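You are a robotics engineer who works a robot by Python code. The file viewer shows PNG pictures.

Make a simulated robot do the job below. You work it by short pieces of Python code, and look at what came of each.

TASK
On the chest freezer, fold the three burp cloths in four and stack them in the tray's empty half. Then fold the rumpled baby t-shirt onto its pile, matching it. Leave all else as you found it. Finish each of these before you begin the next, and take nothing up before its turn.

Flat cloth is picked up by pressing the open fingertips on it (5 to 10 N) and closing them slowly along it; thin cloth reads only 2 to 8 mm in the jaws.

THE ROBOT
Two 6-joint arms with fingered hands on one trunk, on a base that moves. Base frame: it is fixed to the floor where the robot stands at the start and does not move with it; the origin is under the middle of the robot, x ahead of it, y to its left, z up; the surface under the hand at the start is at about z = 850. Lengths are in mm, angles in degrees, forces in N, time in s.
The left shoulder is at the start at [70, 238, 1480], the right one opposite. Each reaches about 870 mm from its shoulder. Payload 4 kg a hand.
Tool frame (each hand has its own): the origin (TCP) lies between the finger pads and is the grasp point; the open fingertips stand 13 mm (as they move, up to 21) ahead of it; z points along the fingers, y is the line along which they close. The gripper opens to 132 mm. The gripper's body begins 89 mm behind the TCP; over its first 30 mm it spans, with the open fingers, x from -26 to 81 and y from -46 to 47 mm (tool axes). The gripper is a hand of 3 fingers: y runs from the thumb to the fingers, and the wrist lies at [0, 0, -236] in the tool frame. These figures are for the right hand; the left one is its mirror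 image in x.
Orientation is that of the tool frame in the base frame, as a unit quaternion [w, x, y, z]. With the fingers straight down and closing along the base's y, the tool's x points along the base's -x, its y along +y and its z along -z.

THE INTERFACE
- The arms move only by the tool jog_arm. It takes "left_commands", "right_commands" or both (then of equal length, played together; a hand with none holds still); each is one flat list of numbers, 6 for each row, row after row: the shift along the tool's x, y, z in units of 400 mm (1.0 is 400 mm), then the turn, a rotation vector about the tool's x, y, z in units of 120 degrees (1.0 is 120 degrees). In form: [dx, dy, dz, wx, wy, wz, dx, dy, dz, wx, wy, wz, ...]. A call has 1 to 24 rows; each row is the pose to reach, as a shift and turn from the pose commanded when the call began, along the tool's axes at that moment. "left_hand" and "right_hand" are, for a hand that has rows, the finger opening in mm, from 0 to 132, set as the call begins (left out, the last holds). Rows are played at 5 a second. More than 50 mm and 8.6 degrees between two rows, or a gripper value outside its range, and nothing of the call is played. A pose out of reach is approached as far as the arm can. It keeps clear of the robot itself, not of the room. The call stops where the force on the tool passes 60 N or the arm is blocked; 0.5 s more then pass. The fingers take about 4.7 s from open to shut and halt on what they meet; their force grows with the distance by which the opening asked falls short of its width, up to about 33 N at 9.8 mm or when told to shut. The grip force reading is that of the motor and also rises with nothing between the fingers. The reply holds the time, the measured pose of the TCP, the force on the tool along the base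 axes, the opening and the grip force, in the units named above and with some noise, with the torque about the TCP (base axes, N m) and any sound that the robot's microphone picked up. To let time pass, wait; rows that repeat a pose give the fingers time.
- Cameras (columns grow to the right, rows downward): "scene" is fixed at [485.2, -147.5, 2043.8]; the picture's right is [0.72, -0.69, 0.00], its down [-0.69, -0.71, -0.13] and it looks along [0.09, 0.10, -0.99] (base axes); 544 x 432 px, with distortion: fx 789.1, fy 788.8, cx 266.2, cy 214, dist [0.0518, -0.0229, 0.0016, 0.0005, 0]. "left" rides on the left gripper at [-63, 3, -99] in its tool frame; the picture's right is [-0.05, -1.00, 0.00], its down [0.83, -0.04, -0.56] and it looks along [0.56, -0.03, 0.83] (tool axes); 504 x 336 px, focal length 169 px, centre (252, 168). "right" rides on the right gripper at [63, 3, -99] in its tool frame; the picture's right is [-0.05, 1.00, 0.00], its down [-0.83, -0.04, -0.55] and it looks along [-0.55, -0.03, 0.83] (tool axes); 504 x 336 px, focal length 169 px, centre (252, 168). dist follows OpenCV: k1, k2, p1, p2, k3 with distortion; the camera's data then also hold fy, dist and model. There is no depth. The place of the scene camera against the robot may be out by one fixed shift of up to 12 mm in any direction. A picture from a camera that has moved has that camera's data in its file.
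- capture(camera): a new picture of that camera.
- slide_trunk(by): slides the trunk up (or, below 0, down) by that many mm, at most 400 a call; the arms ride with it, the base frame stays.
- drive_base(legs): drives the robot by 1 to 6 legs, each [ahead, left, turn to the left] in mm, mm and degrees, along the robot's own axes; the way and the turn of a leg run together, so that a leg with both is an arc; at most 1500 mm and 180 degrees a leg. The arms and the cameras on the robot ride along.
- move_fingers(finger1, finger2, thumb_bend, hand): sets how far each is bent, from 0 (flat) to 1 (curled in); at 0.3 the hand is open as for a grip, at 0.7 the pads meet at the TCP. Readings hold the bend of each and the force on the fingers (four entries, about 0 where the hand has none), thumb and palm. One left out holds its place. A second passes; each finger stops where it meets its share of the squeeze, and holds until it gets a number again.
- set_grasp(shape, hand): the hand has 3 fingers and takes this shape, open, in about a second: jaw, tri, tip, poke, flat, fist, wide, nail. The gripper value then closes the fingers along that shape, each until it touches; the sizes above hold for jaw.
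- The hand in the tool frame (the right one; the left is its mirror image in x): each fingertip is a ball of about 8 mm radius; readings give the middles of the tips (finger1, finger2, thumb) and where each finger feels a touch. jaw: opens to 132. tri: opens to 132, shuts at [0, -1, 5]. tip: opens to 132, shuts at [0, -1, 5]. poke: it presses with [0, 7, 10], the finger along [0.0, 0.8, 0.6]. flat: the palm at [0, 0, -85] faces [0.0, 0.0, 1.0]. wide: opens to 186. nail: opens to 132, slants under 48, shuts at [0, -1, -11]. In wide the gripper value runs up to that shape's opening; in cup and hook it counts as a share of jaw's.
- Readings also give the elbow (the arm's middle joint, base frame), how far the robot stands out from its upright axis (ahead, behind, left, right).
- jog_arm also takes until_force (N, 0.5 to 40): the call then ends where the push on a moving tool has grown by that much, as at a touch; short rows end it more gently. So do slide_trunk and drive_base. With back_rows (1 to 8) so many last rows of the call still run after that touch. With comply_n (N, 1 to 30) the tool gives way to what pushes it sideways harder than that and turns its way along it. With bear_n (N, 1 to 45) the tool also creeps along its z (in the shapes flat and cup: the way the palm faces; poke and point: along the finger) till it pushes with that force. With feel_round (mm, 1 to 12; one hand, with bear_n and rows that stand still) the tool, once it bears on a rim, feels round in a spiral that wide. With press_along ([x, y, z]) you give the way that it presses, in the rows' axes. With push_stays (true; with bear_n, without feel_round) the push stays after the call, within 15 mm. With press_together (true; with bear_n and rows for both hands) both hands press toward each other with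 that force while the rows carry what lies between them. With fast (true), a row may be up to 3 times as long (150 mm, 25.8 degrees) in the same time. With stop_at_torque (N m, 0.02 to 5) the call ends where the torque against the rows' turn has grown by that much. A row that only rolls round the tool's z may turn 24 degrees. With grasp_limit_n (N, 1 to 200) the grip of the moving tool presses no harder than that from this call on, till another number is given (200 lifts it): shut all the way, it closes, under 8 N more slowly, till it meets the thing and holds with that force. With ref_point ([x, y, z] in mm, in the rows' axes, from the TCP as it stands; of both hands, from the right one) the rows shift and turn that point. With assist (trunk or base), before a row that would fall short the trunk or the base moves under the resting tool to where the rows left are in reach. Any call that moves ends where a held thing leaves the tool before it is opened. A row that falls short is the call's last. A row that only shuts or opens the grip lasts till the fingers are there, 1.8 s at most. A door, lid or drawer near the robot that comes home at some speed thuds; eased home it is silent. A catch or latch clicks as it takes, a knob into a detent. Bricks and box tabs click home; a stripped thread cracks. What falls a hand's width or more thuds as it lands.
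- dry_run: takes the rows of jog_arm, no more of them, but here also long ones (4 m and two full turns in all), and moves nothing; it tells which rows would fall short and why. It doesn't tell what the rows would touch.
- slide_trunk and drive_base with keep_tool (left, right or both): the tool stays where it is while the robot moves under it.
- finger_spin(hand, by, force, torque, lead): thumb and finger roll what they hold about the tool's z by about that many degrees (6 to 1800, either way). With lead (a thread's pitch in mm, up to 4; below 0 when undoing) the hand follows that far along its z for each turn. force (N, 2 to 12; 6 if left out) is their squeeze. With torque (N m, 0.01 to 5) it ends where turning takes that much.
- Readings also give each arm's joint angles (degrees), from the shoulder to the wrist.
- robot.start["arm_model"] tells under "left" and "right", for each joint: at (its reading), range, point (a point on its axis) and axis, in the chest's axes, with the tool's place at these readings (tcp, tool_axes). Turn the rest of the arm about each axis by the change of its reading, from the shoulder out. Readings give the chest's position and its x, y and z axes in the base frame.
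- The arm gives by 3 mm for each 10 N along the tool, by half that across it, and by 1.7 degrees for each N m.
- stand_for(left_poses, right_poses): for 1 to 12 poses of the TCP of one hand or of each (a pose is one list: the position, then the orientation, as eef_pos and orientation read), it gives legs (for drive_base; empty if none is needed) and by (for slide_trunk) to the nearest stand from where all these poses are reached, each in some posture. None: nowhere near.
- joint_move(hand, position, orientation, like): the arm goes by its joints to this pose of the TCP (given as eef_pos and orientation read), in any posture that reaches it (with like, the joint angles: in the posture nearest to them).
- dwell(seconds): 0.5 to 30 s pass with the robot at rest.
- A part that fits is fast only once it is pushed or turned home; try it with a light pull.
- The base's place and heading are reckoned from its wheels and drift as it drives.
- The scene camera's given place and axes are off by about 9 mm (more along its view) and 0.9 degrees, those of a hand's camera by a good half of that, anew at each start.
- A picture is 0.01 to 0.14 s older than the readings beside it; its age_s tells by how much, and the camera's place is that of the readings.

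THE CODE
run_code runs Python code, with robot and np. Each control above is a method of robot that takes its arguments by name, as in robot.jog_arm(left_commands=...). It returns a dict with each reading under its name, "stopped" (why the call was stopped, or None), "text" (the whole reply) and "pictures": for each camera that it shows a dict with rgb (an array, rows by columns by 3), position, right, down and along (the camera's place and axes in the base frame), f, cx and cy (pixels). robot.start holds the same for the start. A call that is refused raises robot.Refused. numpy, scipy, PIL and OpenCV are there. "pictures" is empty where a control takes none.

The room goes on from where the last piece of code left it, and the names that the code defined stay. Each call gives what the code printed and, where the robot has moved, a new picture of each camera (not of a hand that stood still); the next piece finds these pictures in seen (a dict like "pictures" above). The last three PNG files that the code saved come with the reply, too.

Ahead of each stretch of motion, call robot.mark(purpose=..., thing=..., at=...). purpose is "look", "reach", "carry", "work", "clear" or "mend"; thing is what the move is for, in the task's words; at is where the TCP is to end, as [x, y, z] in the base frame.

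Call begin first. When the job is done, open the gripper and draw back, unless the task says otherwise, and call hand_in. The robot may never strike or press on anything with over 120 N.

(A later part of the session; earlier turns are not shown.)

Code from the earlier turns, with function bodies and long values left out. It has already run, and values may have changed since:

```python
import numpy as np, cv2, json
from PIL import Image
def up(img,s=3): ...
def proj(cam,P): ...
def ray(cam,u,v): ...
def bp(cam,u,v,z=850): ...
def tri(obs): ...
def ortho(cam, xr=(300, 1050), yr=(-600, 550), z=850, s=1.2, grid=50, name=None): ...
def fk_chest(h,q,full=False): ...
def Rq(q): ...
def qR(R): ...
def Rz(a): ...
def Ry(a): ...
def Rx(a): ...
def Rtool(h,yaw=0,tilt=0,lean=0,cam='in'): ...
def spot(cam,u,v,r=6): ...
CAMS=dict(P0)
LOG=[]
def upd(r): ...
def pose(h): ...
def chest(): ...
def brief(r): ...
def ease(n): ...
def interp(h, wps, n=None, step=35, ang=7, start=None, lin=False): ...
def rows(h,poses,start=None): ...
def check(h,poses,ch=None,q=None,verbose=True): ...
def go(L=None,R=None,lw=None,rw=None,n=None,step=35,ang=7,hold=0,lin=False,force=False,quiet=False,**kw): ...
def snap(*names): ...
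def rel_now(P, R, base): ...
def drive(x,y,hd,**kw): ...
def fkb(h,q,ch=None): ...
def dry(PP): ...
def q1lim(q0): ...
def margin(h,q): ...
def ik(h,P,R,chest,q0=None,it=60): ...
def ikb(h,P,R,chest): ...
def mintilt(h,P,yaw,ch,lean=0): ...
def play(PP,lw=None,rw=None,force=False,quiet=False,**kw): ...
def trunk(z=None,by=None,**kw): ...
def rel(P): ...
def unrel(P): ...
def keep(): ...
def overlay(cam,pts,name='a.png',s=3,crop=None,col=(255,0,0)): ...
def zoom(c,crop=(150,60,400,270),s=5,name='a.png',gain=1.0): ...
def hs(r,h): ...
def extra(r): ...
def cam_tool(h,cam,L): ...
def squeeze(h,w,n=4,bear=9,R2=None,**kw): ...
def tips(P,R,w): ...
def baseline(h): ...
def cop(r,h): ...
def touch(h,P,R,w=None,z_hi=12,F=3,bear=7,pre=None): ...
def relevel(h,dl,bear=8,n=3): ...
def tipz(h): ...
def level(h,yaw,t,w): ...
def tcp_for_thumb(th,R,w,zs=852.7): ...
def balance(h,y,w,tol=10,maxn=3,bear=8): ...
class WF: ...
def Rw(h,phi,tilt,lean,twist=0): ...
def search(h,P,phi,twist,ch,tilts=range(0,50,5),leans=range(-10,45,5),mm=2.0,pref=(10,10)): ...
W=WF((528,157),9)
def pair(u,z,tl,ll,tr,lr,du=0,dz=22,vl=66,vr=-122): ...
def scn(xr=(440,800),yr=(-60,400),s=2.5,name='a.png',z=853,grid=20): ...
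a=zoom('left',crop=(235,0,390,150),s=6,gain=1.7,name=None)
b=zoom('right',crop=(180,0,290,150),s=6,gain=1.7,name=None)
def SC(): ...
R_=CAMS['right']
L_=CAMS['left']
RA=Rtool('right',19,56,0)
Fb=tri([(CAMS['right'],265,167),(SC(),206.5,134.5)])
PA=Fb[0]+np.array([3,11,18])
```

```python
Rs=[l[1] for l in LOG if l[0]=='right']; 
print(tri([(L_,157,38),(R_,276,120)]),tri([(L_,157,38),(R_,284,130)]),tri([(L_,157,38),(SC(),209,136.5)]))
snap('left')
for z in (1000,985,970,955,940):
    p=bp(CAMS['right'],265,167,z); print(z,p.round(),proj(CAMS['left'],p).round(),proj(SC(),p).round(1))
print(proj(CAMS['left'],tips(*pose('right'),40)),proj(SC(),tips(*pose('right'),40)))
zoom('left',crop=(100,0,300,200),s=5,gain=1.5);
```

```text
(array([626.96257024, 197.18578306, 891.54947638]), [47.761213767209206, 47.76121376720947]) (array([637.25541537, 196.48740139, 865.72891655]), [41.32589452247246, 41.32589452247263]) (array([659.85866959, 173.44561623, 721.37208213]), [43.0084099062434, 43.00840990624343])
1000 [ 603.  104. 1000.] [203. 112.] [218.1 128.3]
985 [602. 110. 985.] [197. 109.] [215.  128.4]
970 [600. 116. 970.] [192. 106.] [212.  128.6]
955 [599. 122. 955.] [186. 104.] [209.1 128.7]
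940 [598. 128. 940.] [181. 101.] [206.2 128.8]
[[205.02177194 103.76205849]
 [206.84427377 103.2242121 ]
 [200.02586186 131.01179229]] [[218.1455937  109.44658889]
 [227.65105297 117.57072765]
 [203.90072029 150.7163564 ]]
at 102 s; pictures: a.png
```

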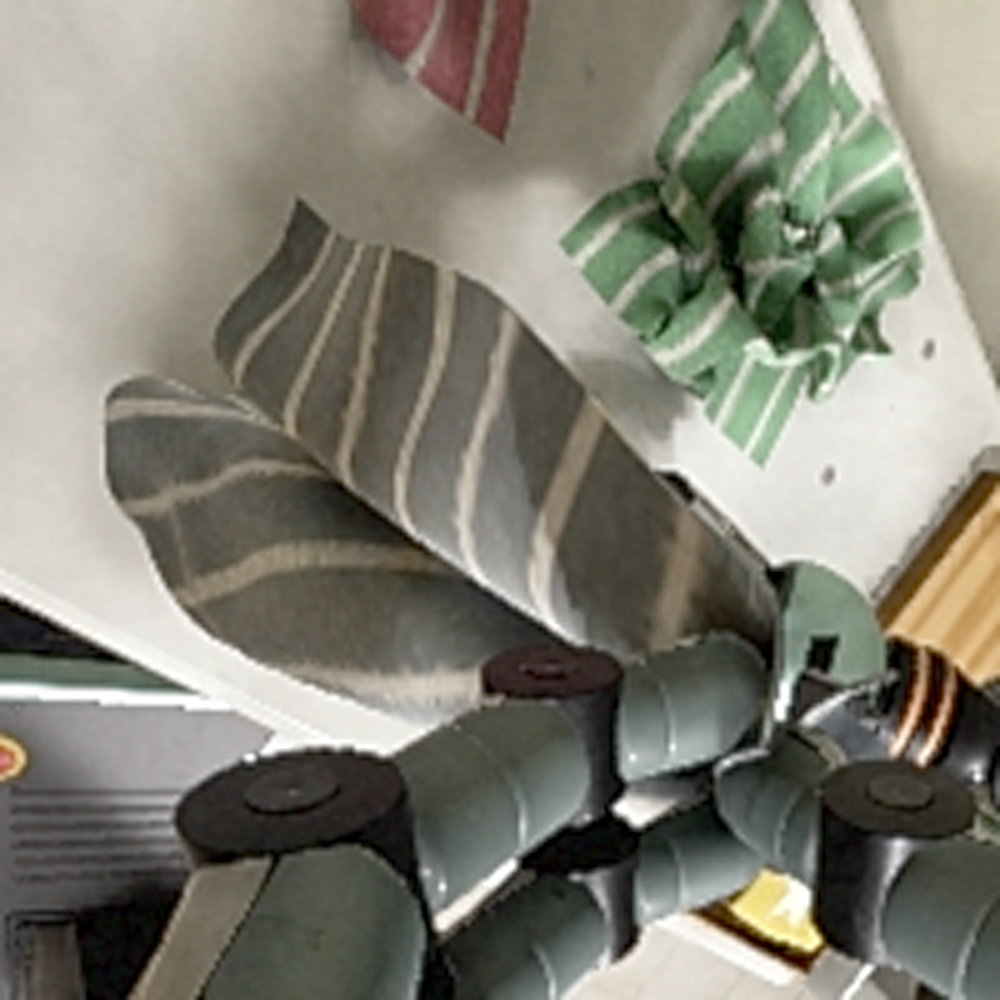

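```python
L_=CAMS['left']
pts=[bp(L_,159.5,39.5,z) for z in (1060,1040,1020,1000,980,960)]
for p in pts: print(p.round(),proj(R_,p).round(),proj(CAMS['right'],p).round(),proj(SC(),p).round())
overlay(R_,pts,name='a.png',s=4,crop=(180,0,420,200)); overlay(SC(),pts,name='b.png',s=5,crop=(110,0,290,170)); overlay(CAMS['right'],pts,name='c.png',s=4,crop=(180,0,420,200))
```

```text
[ 646.  231. 1060.] [386. -62.] [384. -24.] [172.  25.]
[ 650.  228. 1040.] [375. -24.] [370.  16.] [177.  31.]
[ 653.  224. 1020.] [367.   7.] [360.  48.] [183.  36.]
[ 657.  221. 1000.] [360.  33.] [352.  72.] [188.  42.]
[660. 217. 980.] [354.  54.] [346.  92.] [193.  47.]
[664. 214. 960.] [349.  73.] [341. 109.] [197.  52.]
at 102 s; pictures: a.png, b.png, c.png
```

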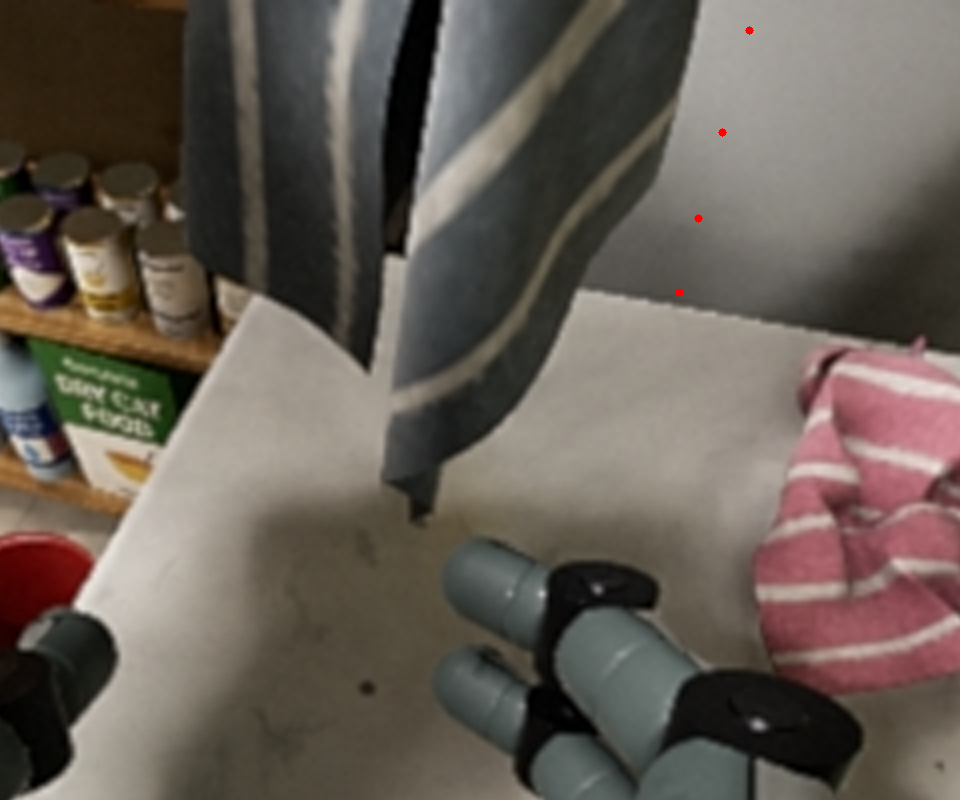

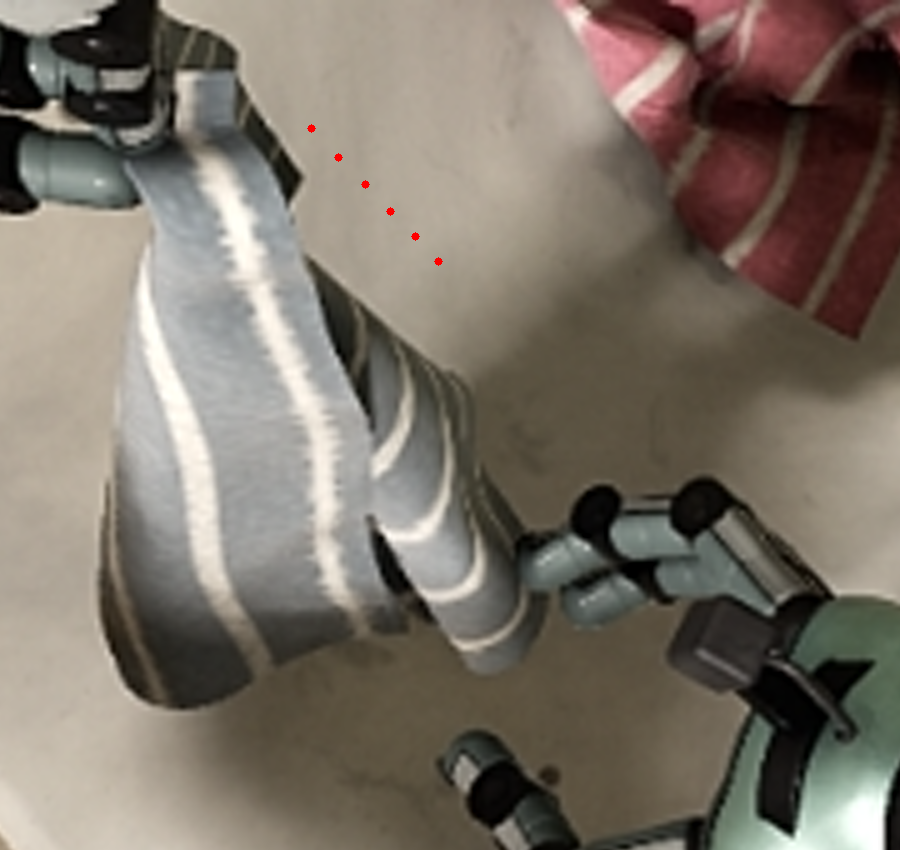

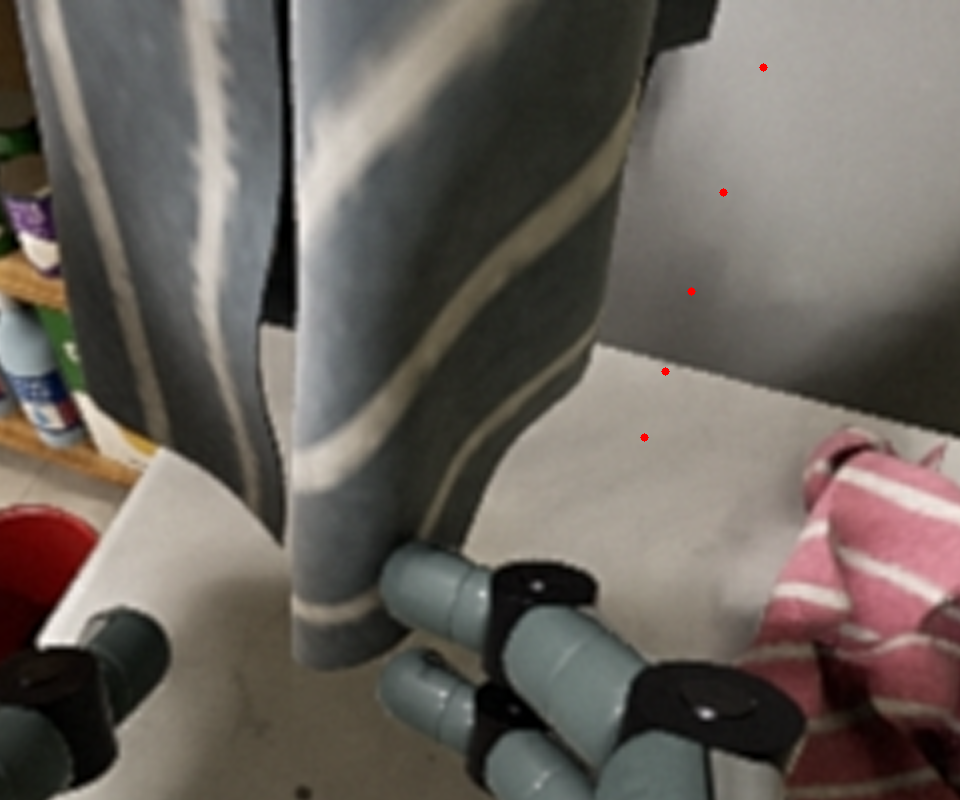

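```python
PL=np.array([600,195,1250.]); RL=Rw('left',15,33,15,-22); print(ikb('left',PL,RL,chest()))
RA=Rtool('right',15,65,0); PR=np.array([585,55,1065.])
robot.mark(purpose='mend',thing='blue burp cloth',at=PL.tolist())
r=go(L=[((PL+pose('left')[0])/2+[0,0,4],Rw('left',15,34,16,50)),(PL,RL)],R=[((590,55,1020),Rtool('right',17,60,0)),(PR,RA)],rw=50,ang=7.5,hold=4); hs(r,'left')
snap('scene','left','right')
Image.fromarray(np.hstack([zoom('left',crop=(170,40,350,220),s=4,gain=1.3,name=None),zoom('right',crop=(180,0,360,180),s=4,gain=1.6,name=None)])).save('a.png')
zoom('scene',crop=(40,0,300,220),s=4,gain=1.5,name='b.png');
```

```text
(4.762073128448492, array([  43.65082235,   -9.70729868,    0.        ,   82.43928731,
         28.12553901, -110.23792687,  -13.58781485]))
NOTE ["left joints allow a turn about the tool's z of: [210.0, -130.0]", "right joints allow a turn about the tool's z of: [170.0, -160.0]"]
NOTE ["left joints allow a turn about the tool's z of: [150.0, -180.0]", "right joints allow a turn about the tool's z of: [170.0, -170.0]"]
t 107.9 stopped None
  left [600.0, 195.0, 1249.2] F [-0.2, 0.1, 0.0] w 4.0 gf 33.3 q [43.5, -9.8, 0.0, 83.2, 28.5, -110.7, -13.3]
  right [584.8, 55.1, 1064.6] F [0.3, 1.8, 0.9] w 50.4 gf 0.2 q [20.4, 7.7, 0.0, 69.4, 71.8, -86.3, 1.6]
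left [600.0, 195.0, 1249.2] F [-0.2, 0.1, 0.0] w 4.0 gf 33.3 ff [0.1, 0.0, 0.0, 0.0, 0.0, 0.0] tips [[-12.4, 6.1, 4.5], [12.1, 6.7, 3.6], [-0.1, -2.8, 0.1]] touch None
at 108 s; pictures: scene, right, left, a.png, b.png
```

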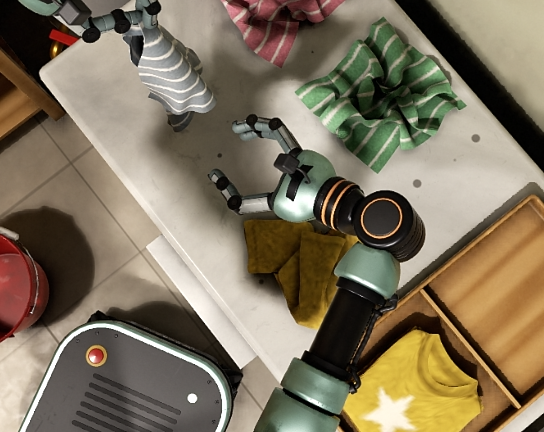

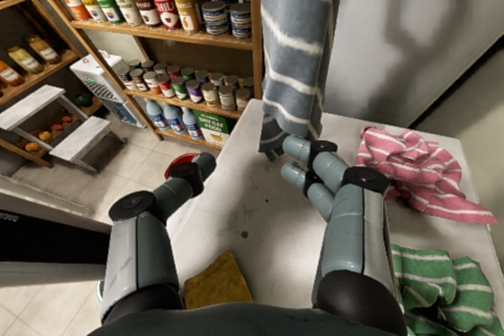

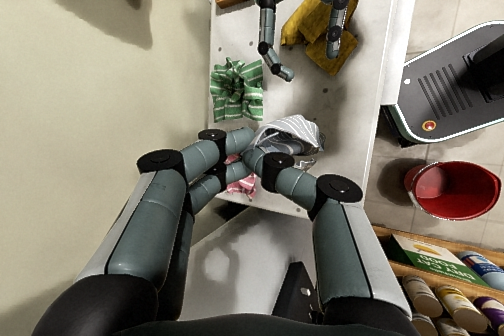

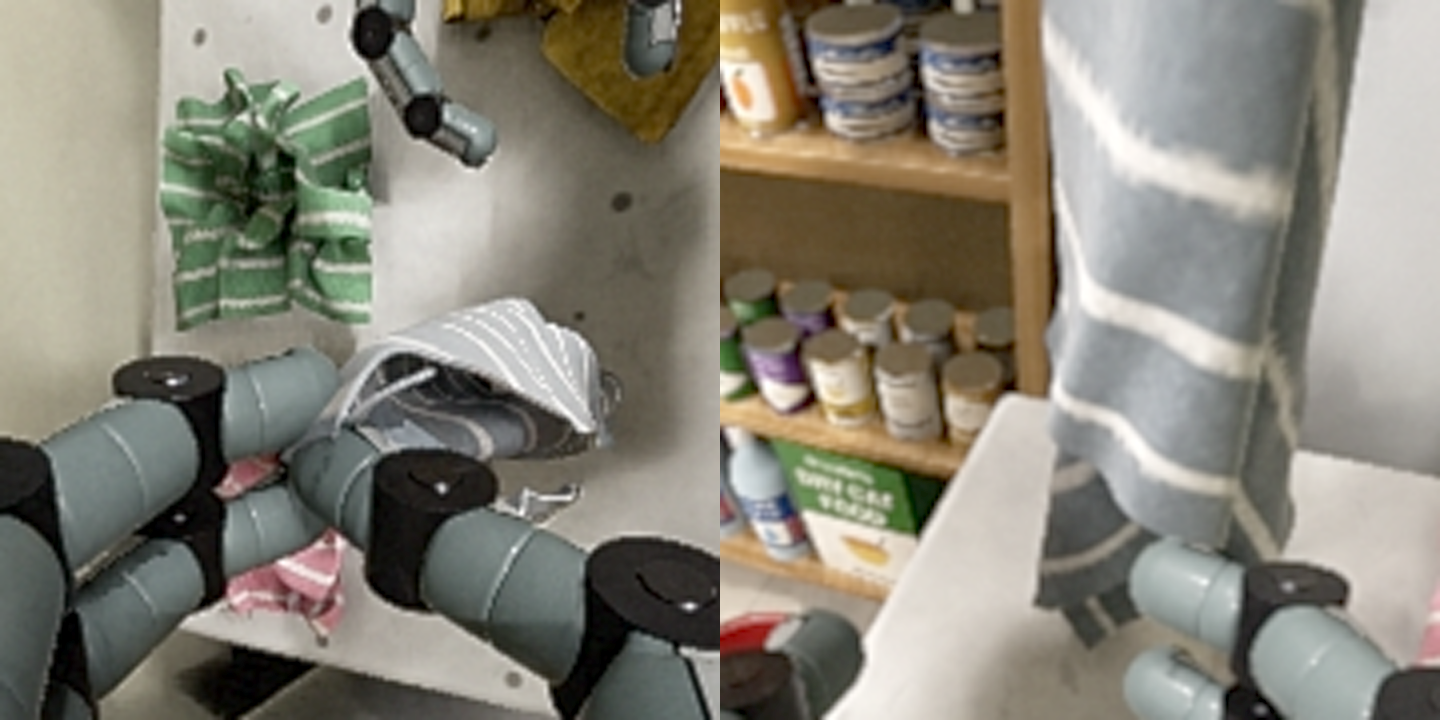

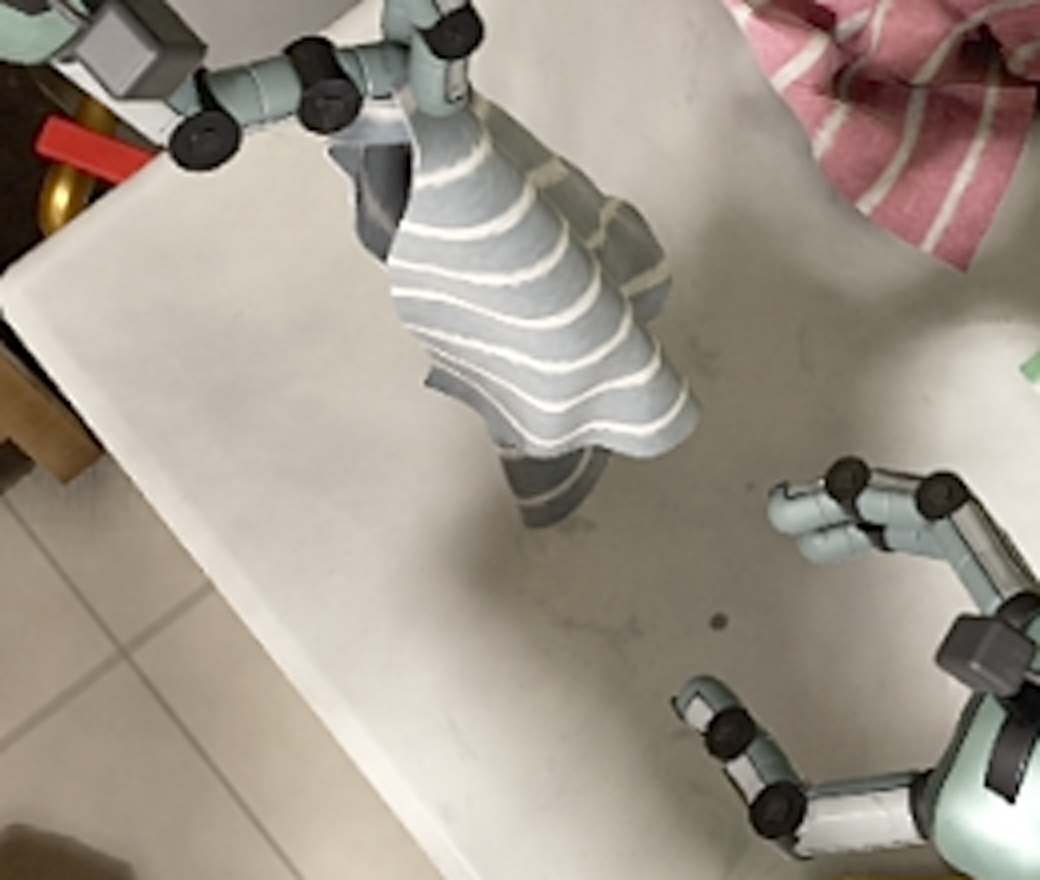

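```python
L_=CAMS['left'];R_=CAMS['right']
def trace(cam,u,v,zs,others):
    pts=[bp(cam,u,v,z) for z in zs]
    for p in pts: print(p.round(),[proj(o,p).round().tolist() for o in others])
    return pts
pa=trace(SC(),146,95.5,(1080,1050,1020,990,960,930),[L_,R_])
pb=trace(SC(),171.5,131.5,(960,930,900,870),[L_,R_])
overlay(L_,pa+pb,name='a.png',s=8,crop=(230,90,370,210)); overlay(R_,pa+pb,name='b.png',s=6,crop=(220,20,360,180))
```

```text
[ 557.  180. 1080.] [[324.0, 144.0], [254.0, 48.0]]
[ 560.  189. 1050.] [[323.0, 150.0], [259.0, 73.0]]
[ 562.  199. 1020.] [[322.0, 156.0], [263.0, 91.0]]
[565. 208. 990.] [[321.0, 160.0], [266.0, 105.0]]
[568. 218. 960.] [[321.0, 163.0], [268.0, 116.0]]
[570. 227. 930.] [[320.0, 166.0], [270.0, 126.0]]
[558. 155. 960.] [[325.0, 134.0], [254.0, 144.0]]
[560. 162. 930.] [[324.0, 138.0], [257.0, 152.0]]
[563. 170. 900.] [[324.0, 142.0], [260.0, 158.0]]
[565. 178. 870.] [[323.0, 146.0], [262.0, 164.0]]
at 108 s; pictures: a.png, b.png
```

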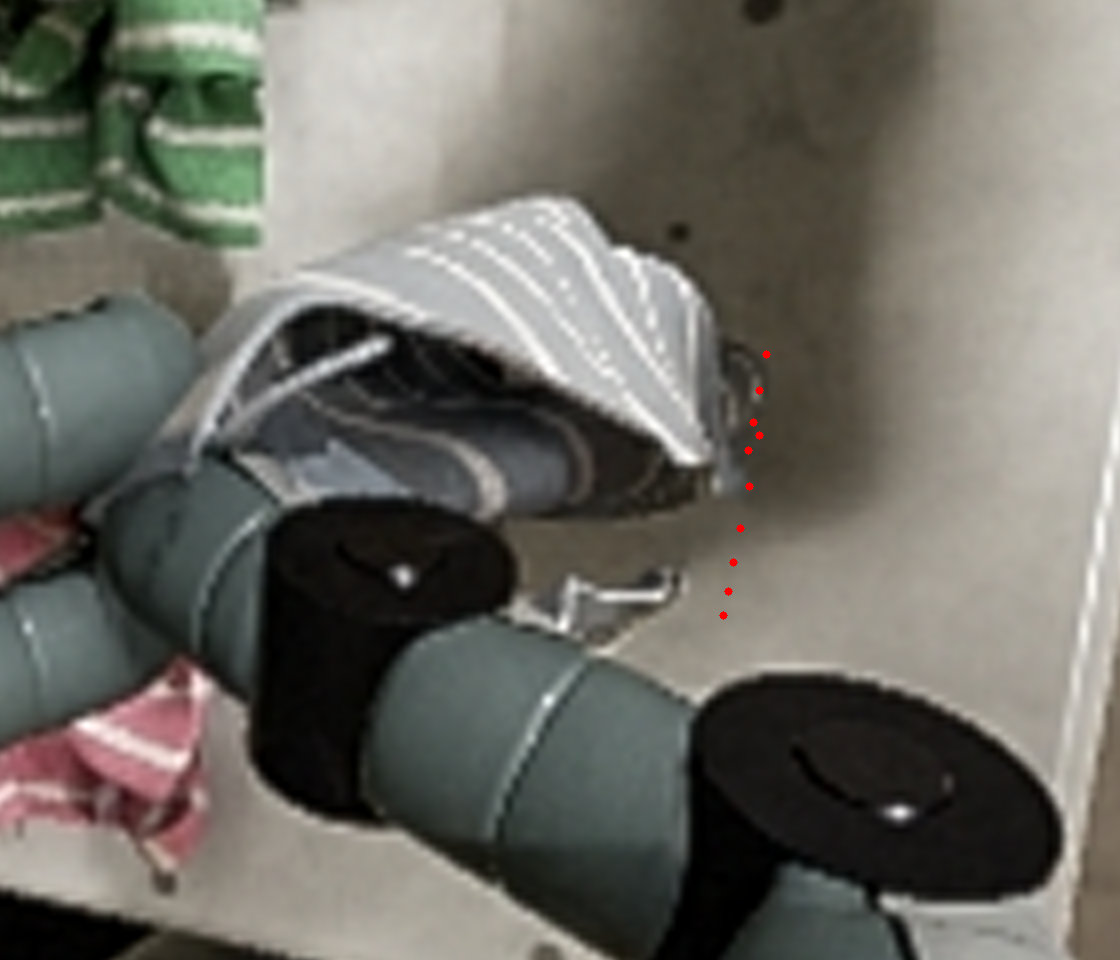

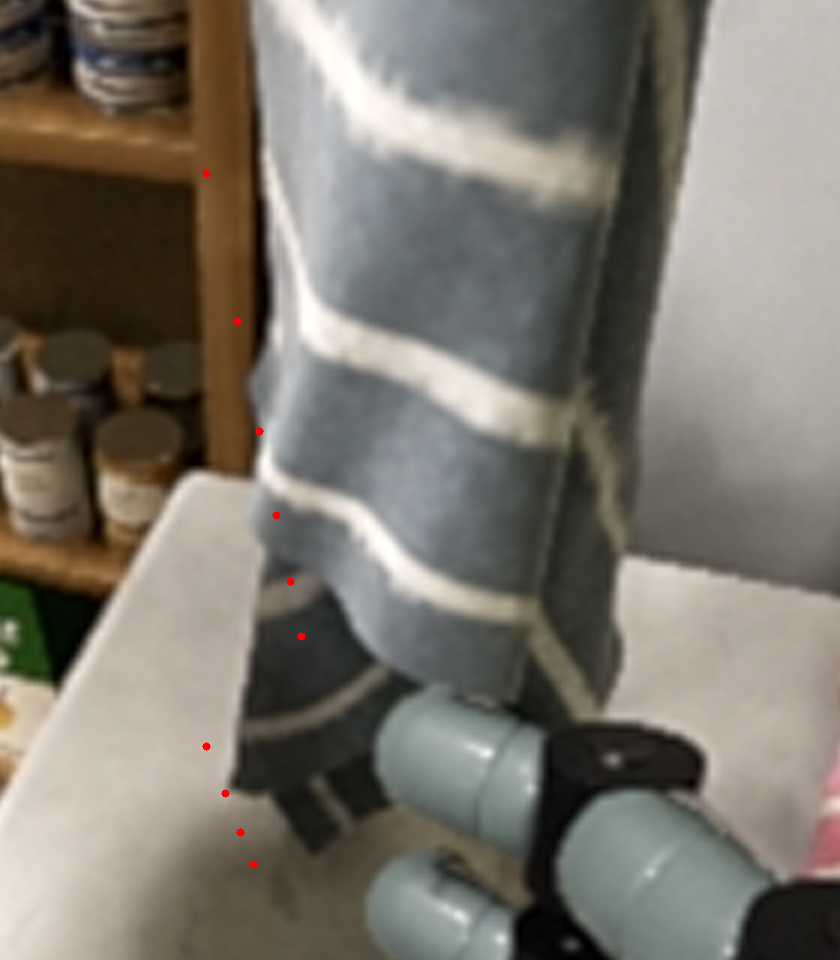

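```python
print(tri([(L_,299.4,115),(R_,305,137)]),tri([(L_,299.4,115),(R_,305,137),(SC(),211,109)]))
for (u,v) in [(309,87),(309,120)]:
    print([ (z,bp(R_,u,v,z).round().tolist(),proj(L_,bp(R_,u,v,z)).round().tolist()) for z in (1080,1060,1040,1020)])
print(proj(L_,tips(*pose('right'),50)))
```

```text
(array([ 612.09130742,  121.88633582, 1025.14571581]), [11.061552168620794, 11.061552168621004]) (array([ 611.76160915,  122.59591369, 1025.20925454]), [10.775478054076746, 11.384967639560267, 1.2992898581328334])
[(1080, [614.0, 125.0, 1080.0], [285.0, 112.0]), (1060, [617.0, 156.0, 1060.0], [287.0, 133.0]), (1040, [619.0, 187.0, 1040.0], [288.0, 151.0]), (1020, [622.0, 218.0, 1020.0], [290.0, 166.0])]
[(1080, [617.0, 89.0, 1080.0], [283.0, 88.0]), (1060, [620.0, 111.0, 1060.0], [285.0, 106.0]), (1040, [623.0, 133.0, 1040.0], [286.0, 121.0]), (1020, [626.0, 155.0, 1020.0], [287.0, 134.0])]
[[285.51402986  79.59913531]
 [286.79921236  78.62915224]
 [328.62411648  56.85020491]]
at 108 s; pictures: none, as the robot has not moved
```

```python
RA=Rtool('right',10,62,0); PA=np.array([603,140,1046.]); print(ikb('right',PA,RA,chest()))
robot.mark(purpose='mend',thing='blue burp cloth',at=PA.tolist())
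r=go(R=[(PA-45*RA[:,2]+[0,0,-8],RA),(PA,RA)],rw=56,step=16)
snap('right'); a=zoom('right',crop=(170,70,350,220),s=4,gain=1.4,name=None)
r=play({'right':[pose('right')]*11},rw=0); hs(r,'right')
snap('right','scene'); b=zoom('right',crop=(170,70,350,220),s=4,gain=1.4,name=None)
Image.fromarray(np.hstack([a,b])).save('a.png')
```

```text
(10.009861035544144, array([ 27.72628058,  -2.15349753,   0.        ,  56.65945343,
        60.54393462, -75.99244733,   1.26793891]))
NOTE ["right joints allow a turn about the tool's z of: [170.0, -170.0]"]
t 110.3 stopped None
  left [599.7, 195.5, 1249.2] F [-0.3, 0.1, -0.3] w 4.0 gf 33.4 q [43.5, -9.8, 0.0, 83.3, 28.4, -110.7, -13.3]
  right [602.6, 140.6, 1046.6] F [-0.2, 1.9, 0.7] w 55.7 gf 0.1 q [27.0, -2.0, 0.0, 58.5, 60.7, -76.5, 1.9]
NOTE ["right joints allow a turn about the tool's z of: [170.0, -170.0]"]
t 115.7 stopped None
  left [600.0, 195.6, 1249.7] F [-0.8, 0.0, -1.0] w 4.0 gf 33.0 q [43.6, -9.7, 0.0, 83.3, 28.5, -110.8, -13.2]
  right [602.6, 140.2, 1046.7] F [0.2, 1.8, 1.5] w 0.0 gf 33.1 q [27.0, -2.0, 0.0, 58.5, 60.7, -76.6, 1.9]
right [602.6, 140.2, 1046.7] F [0.2, 1.8, 1.5] w 0.0 gf 33.1 ff [0.1, 0.0, 0.1, 0.0, 0.0, 0.0] tips [[11.9, 2.8, 5.5], [-12.2, 2.4, 6.2], [0.5, -8.3, 4.2]] touch None
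at 116 s; pictures: scene, right, a.png
```

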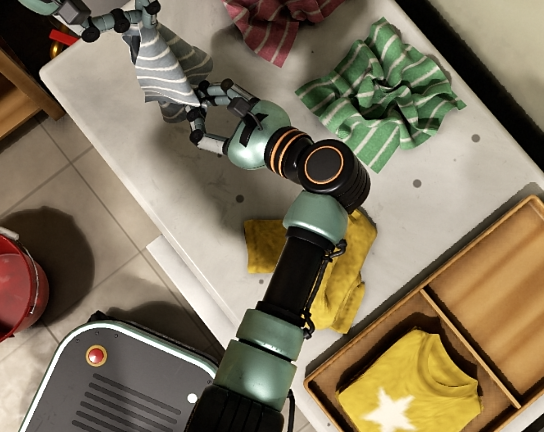

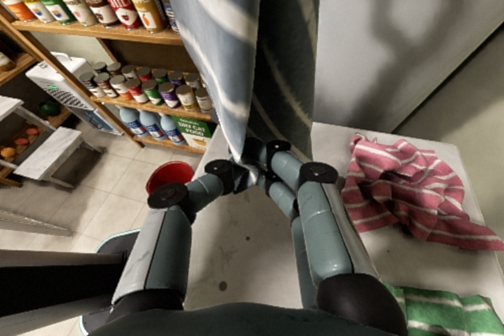

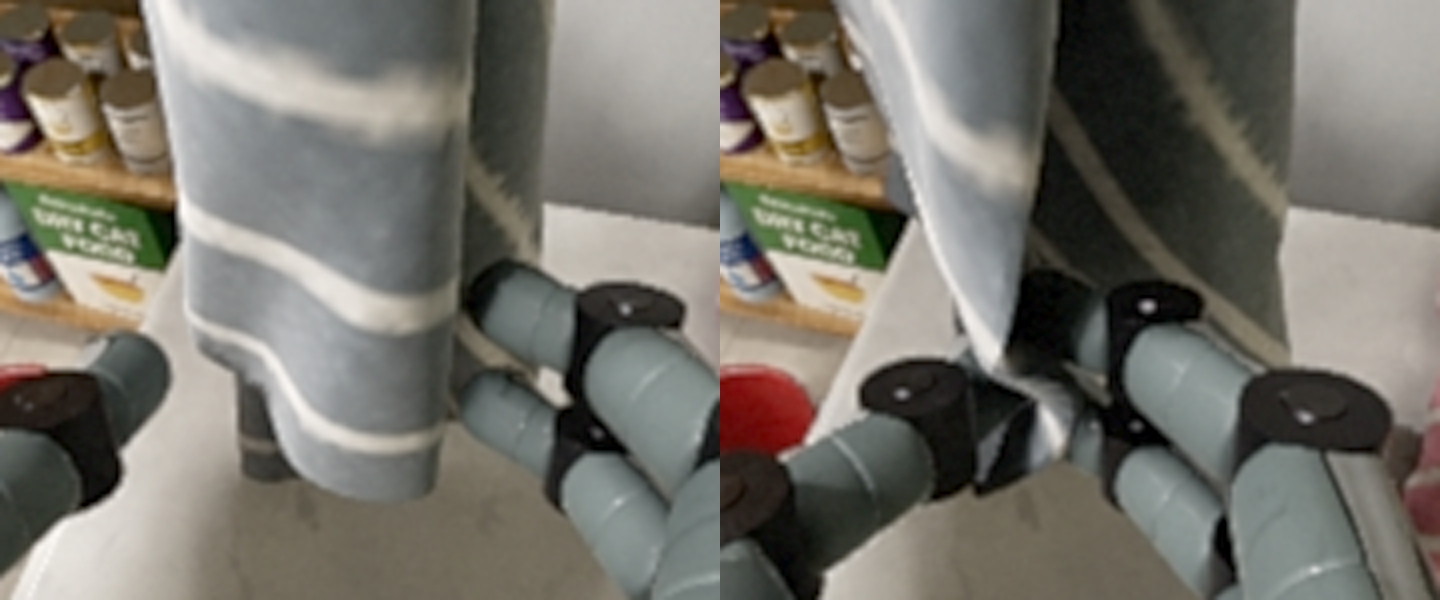

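```python
robot.mark(purpose='mend',thing='blue burp cloth',at=W.p(0,-22,1150).tolist())
L1=W.p(5,74,1180);R1=W.p(5,-120,1122)
Pl,_=pose('left');Pr,_=pose('right')
cm=((Pl+Pr)/2+(L1+R1)/2)/2; dv=(Pl-Pr)/np.linalg.norm(Pl-Pr)+(L1-R1)/np.linalg.norm(L1-R1); dv/=np.linalg.norm(dv)
Lw=[(cm+101*dv,Rw('left',12,34,17,-28)),(L1,Rw('left',9,32,18,-35))]
Rw_=[(cm-101*dv,Rtool('right',10,55,2)),(R1,Rw('right',9,45,5,0))]
pl=interp('left',Lw,12);pr=interp('right',Rw_,12); print([round(np.linalg.norm(a[0]-b[0])) for a,b in zip(pl,pr)])
r=go(L=Lw,R=Rw_,n=12,hold=4); hs(r,'left');hs(r,'right')
snap('scene','left','right')
Image.fromarray(np.vstack([up(CAMS['left']['rgb'],2),up(CAMS['right']['rgb'],2)])).save('a.png')
zoom('scene',crop=(40,0,300,240),s=4,gain=1.5,name='b.png');
```

```text
[209, 207, 205, 204, 203, 202, 201, 200, 201, 201, 202, 202]
NOTE ["left joints allow a turn about the tool's z of: [130.0, -200.0]", "right joints allow a turn about the tool's z of: [140.0, -190.0]"]
t 119.4 stopped None
  left [521.5, 230.9, 1179.6] F [-0.2, -0.5, -0.4] w 3.8 gf 33.3 q [27.8, -0.5, 0.0, 97.1, 37.3, -110.1, -35.2]
  right [551.9, 39.9, 1122.0] F [0.2, 2.3, 0.6] w 0.0 gf 32.8 q [11.8, 2.5, 0.0, 104.3, 45.5, -96.0, 24.0]
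left [521.5, 230.9, 1179.6] F [-0.2, -0.5, -0.4] w 3.8 gf 33.3 ff [0.0, 0.0, 0.1, 0.0, 0.1, 0.1] tips [[-12.4, 6.1, 4.5], [12.1, 6.7, 3.6], [-0.1, -2.8, 0.1]] touch None
right [551.9, 39.9, 1122.0] F [0.2, 2.3, 0.6] w 0.0 gf 32.8 ff [0.2, 0.0, 0.0, 0.0, 0.0, 0.1] tips [[11.9, 2.8, 5.5], [-12.2, 2.4, 6.2], [0.5, -8.3, 4.2]] touch None
at 120 s; pictures: scene, right, left, a.png, b.png
```

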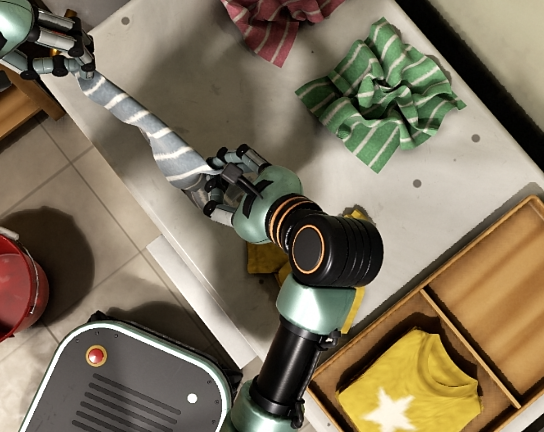

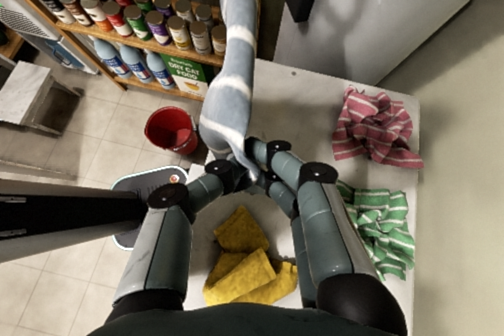

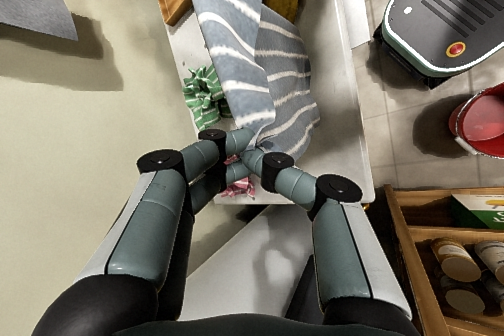

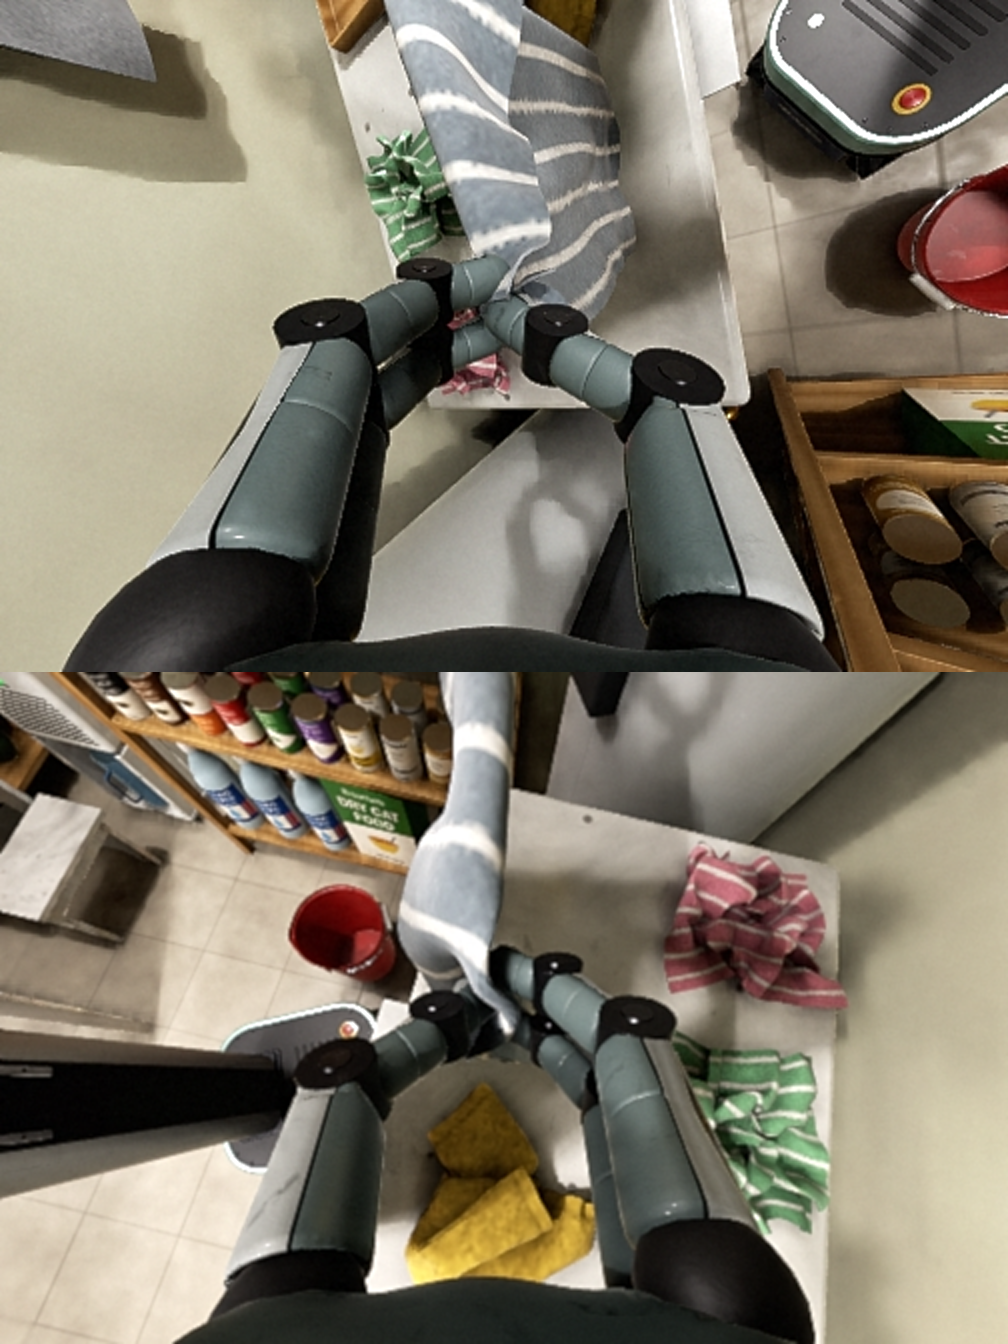

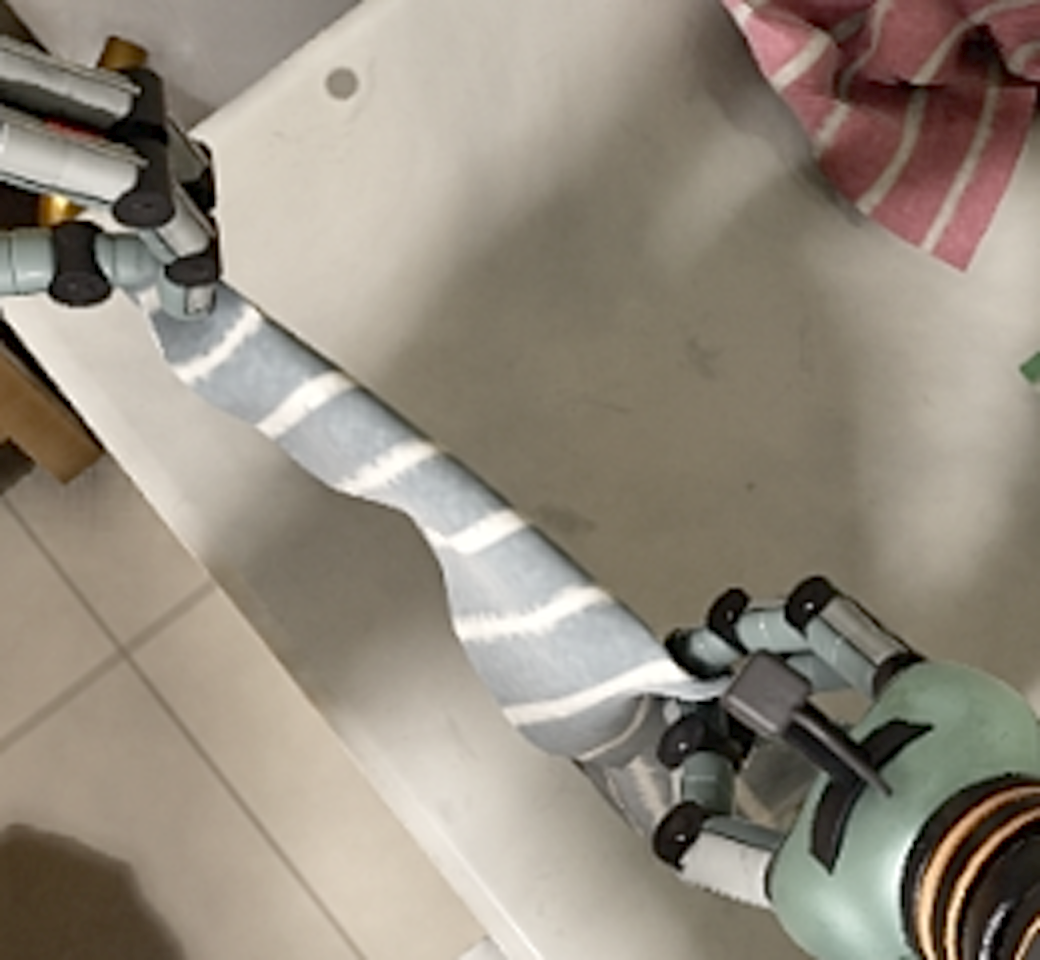

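```python
robot.mark(purpose='work',thing='blue burp cloth',at=W.p(172,-27,990).tolist())
def pair(u,z,tl,ll,tr,lr,du=0,dz=58,vl=74,vr=-120,tw=-35):
    return (W.p(u,vl,z+dz/2),Rw('left',W.phi,tl,ll,tw)),(W.p(u+du,vr,z-dz/2),Rw('right',W.phi,tr,lr,0))
wp=[pair(30,1132,25,15,40,5),pair(100,1060,15,14,32,7),pair(178,985,10,29,25,14)]
r=go(L=[w[0] for w in wp],R=[w[1] for w in wp],step=22,hold=1)
hs(r,'left');hs(r,'right')
snap('scene','left','right')
scn()
Image.fromarray(np.vstack([up(CAMS['left']['rgb'],2),up(CAMS['right']['rgb'],2)])).save('b.png')
```

```text
NOTE ["left joints allow a turn about the tool's z of: [120.0, -220.0]", "right joints allow a turn about the tool's z of: [170.0, -170.0]"]
t 122.9 stopped None
  left [694.4, 258.3, 1013.2] F [-0.5, -1.2, -0.3] w 3.0 gf 32.9 q [46.7, -10.8, 0.0, 35.2, 7.2, -54.8, -47.4]
  right [724.9, 66.2, 955.1] F [0.3, 2.2, 0.7] w 0.0 gf 32.9 q [43.2, -2.2, 0.0, 32.7, 22.8, -58.4, 2.0]
left [694.4, 258.3, 1013.2] F [-0.5, -1.2, -0.3] w 3.0 gf 32.9 ff [0.0, 0.1, 0.0, 0.0, 0.1, 0.1] tips [[-12.4, 6.1, 4.5], [12.1, 6.7, 3.6], [0.0, -1.3, -0.3]] touch None
right [724.9, 66.2, 955.1] F [0.3, 2.2, 0.7] w 0.0 gf 32.9 ff [0.0, 0.0, 0.0, 0.0, 0.0, 0.0] tips [[11.9, 2.8, 5.5], [-12.2, 2.4, 6.2], [0.5, -8.3, 4.2]] touch None
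at 123 s; pictures: scene, right, left, a.png, b.png
```

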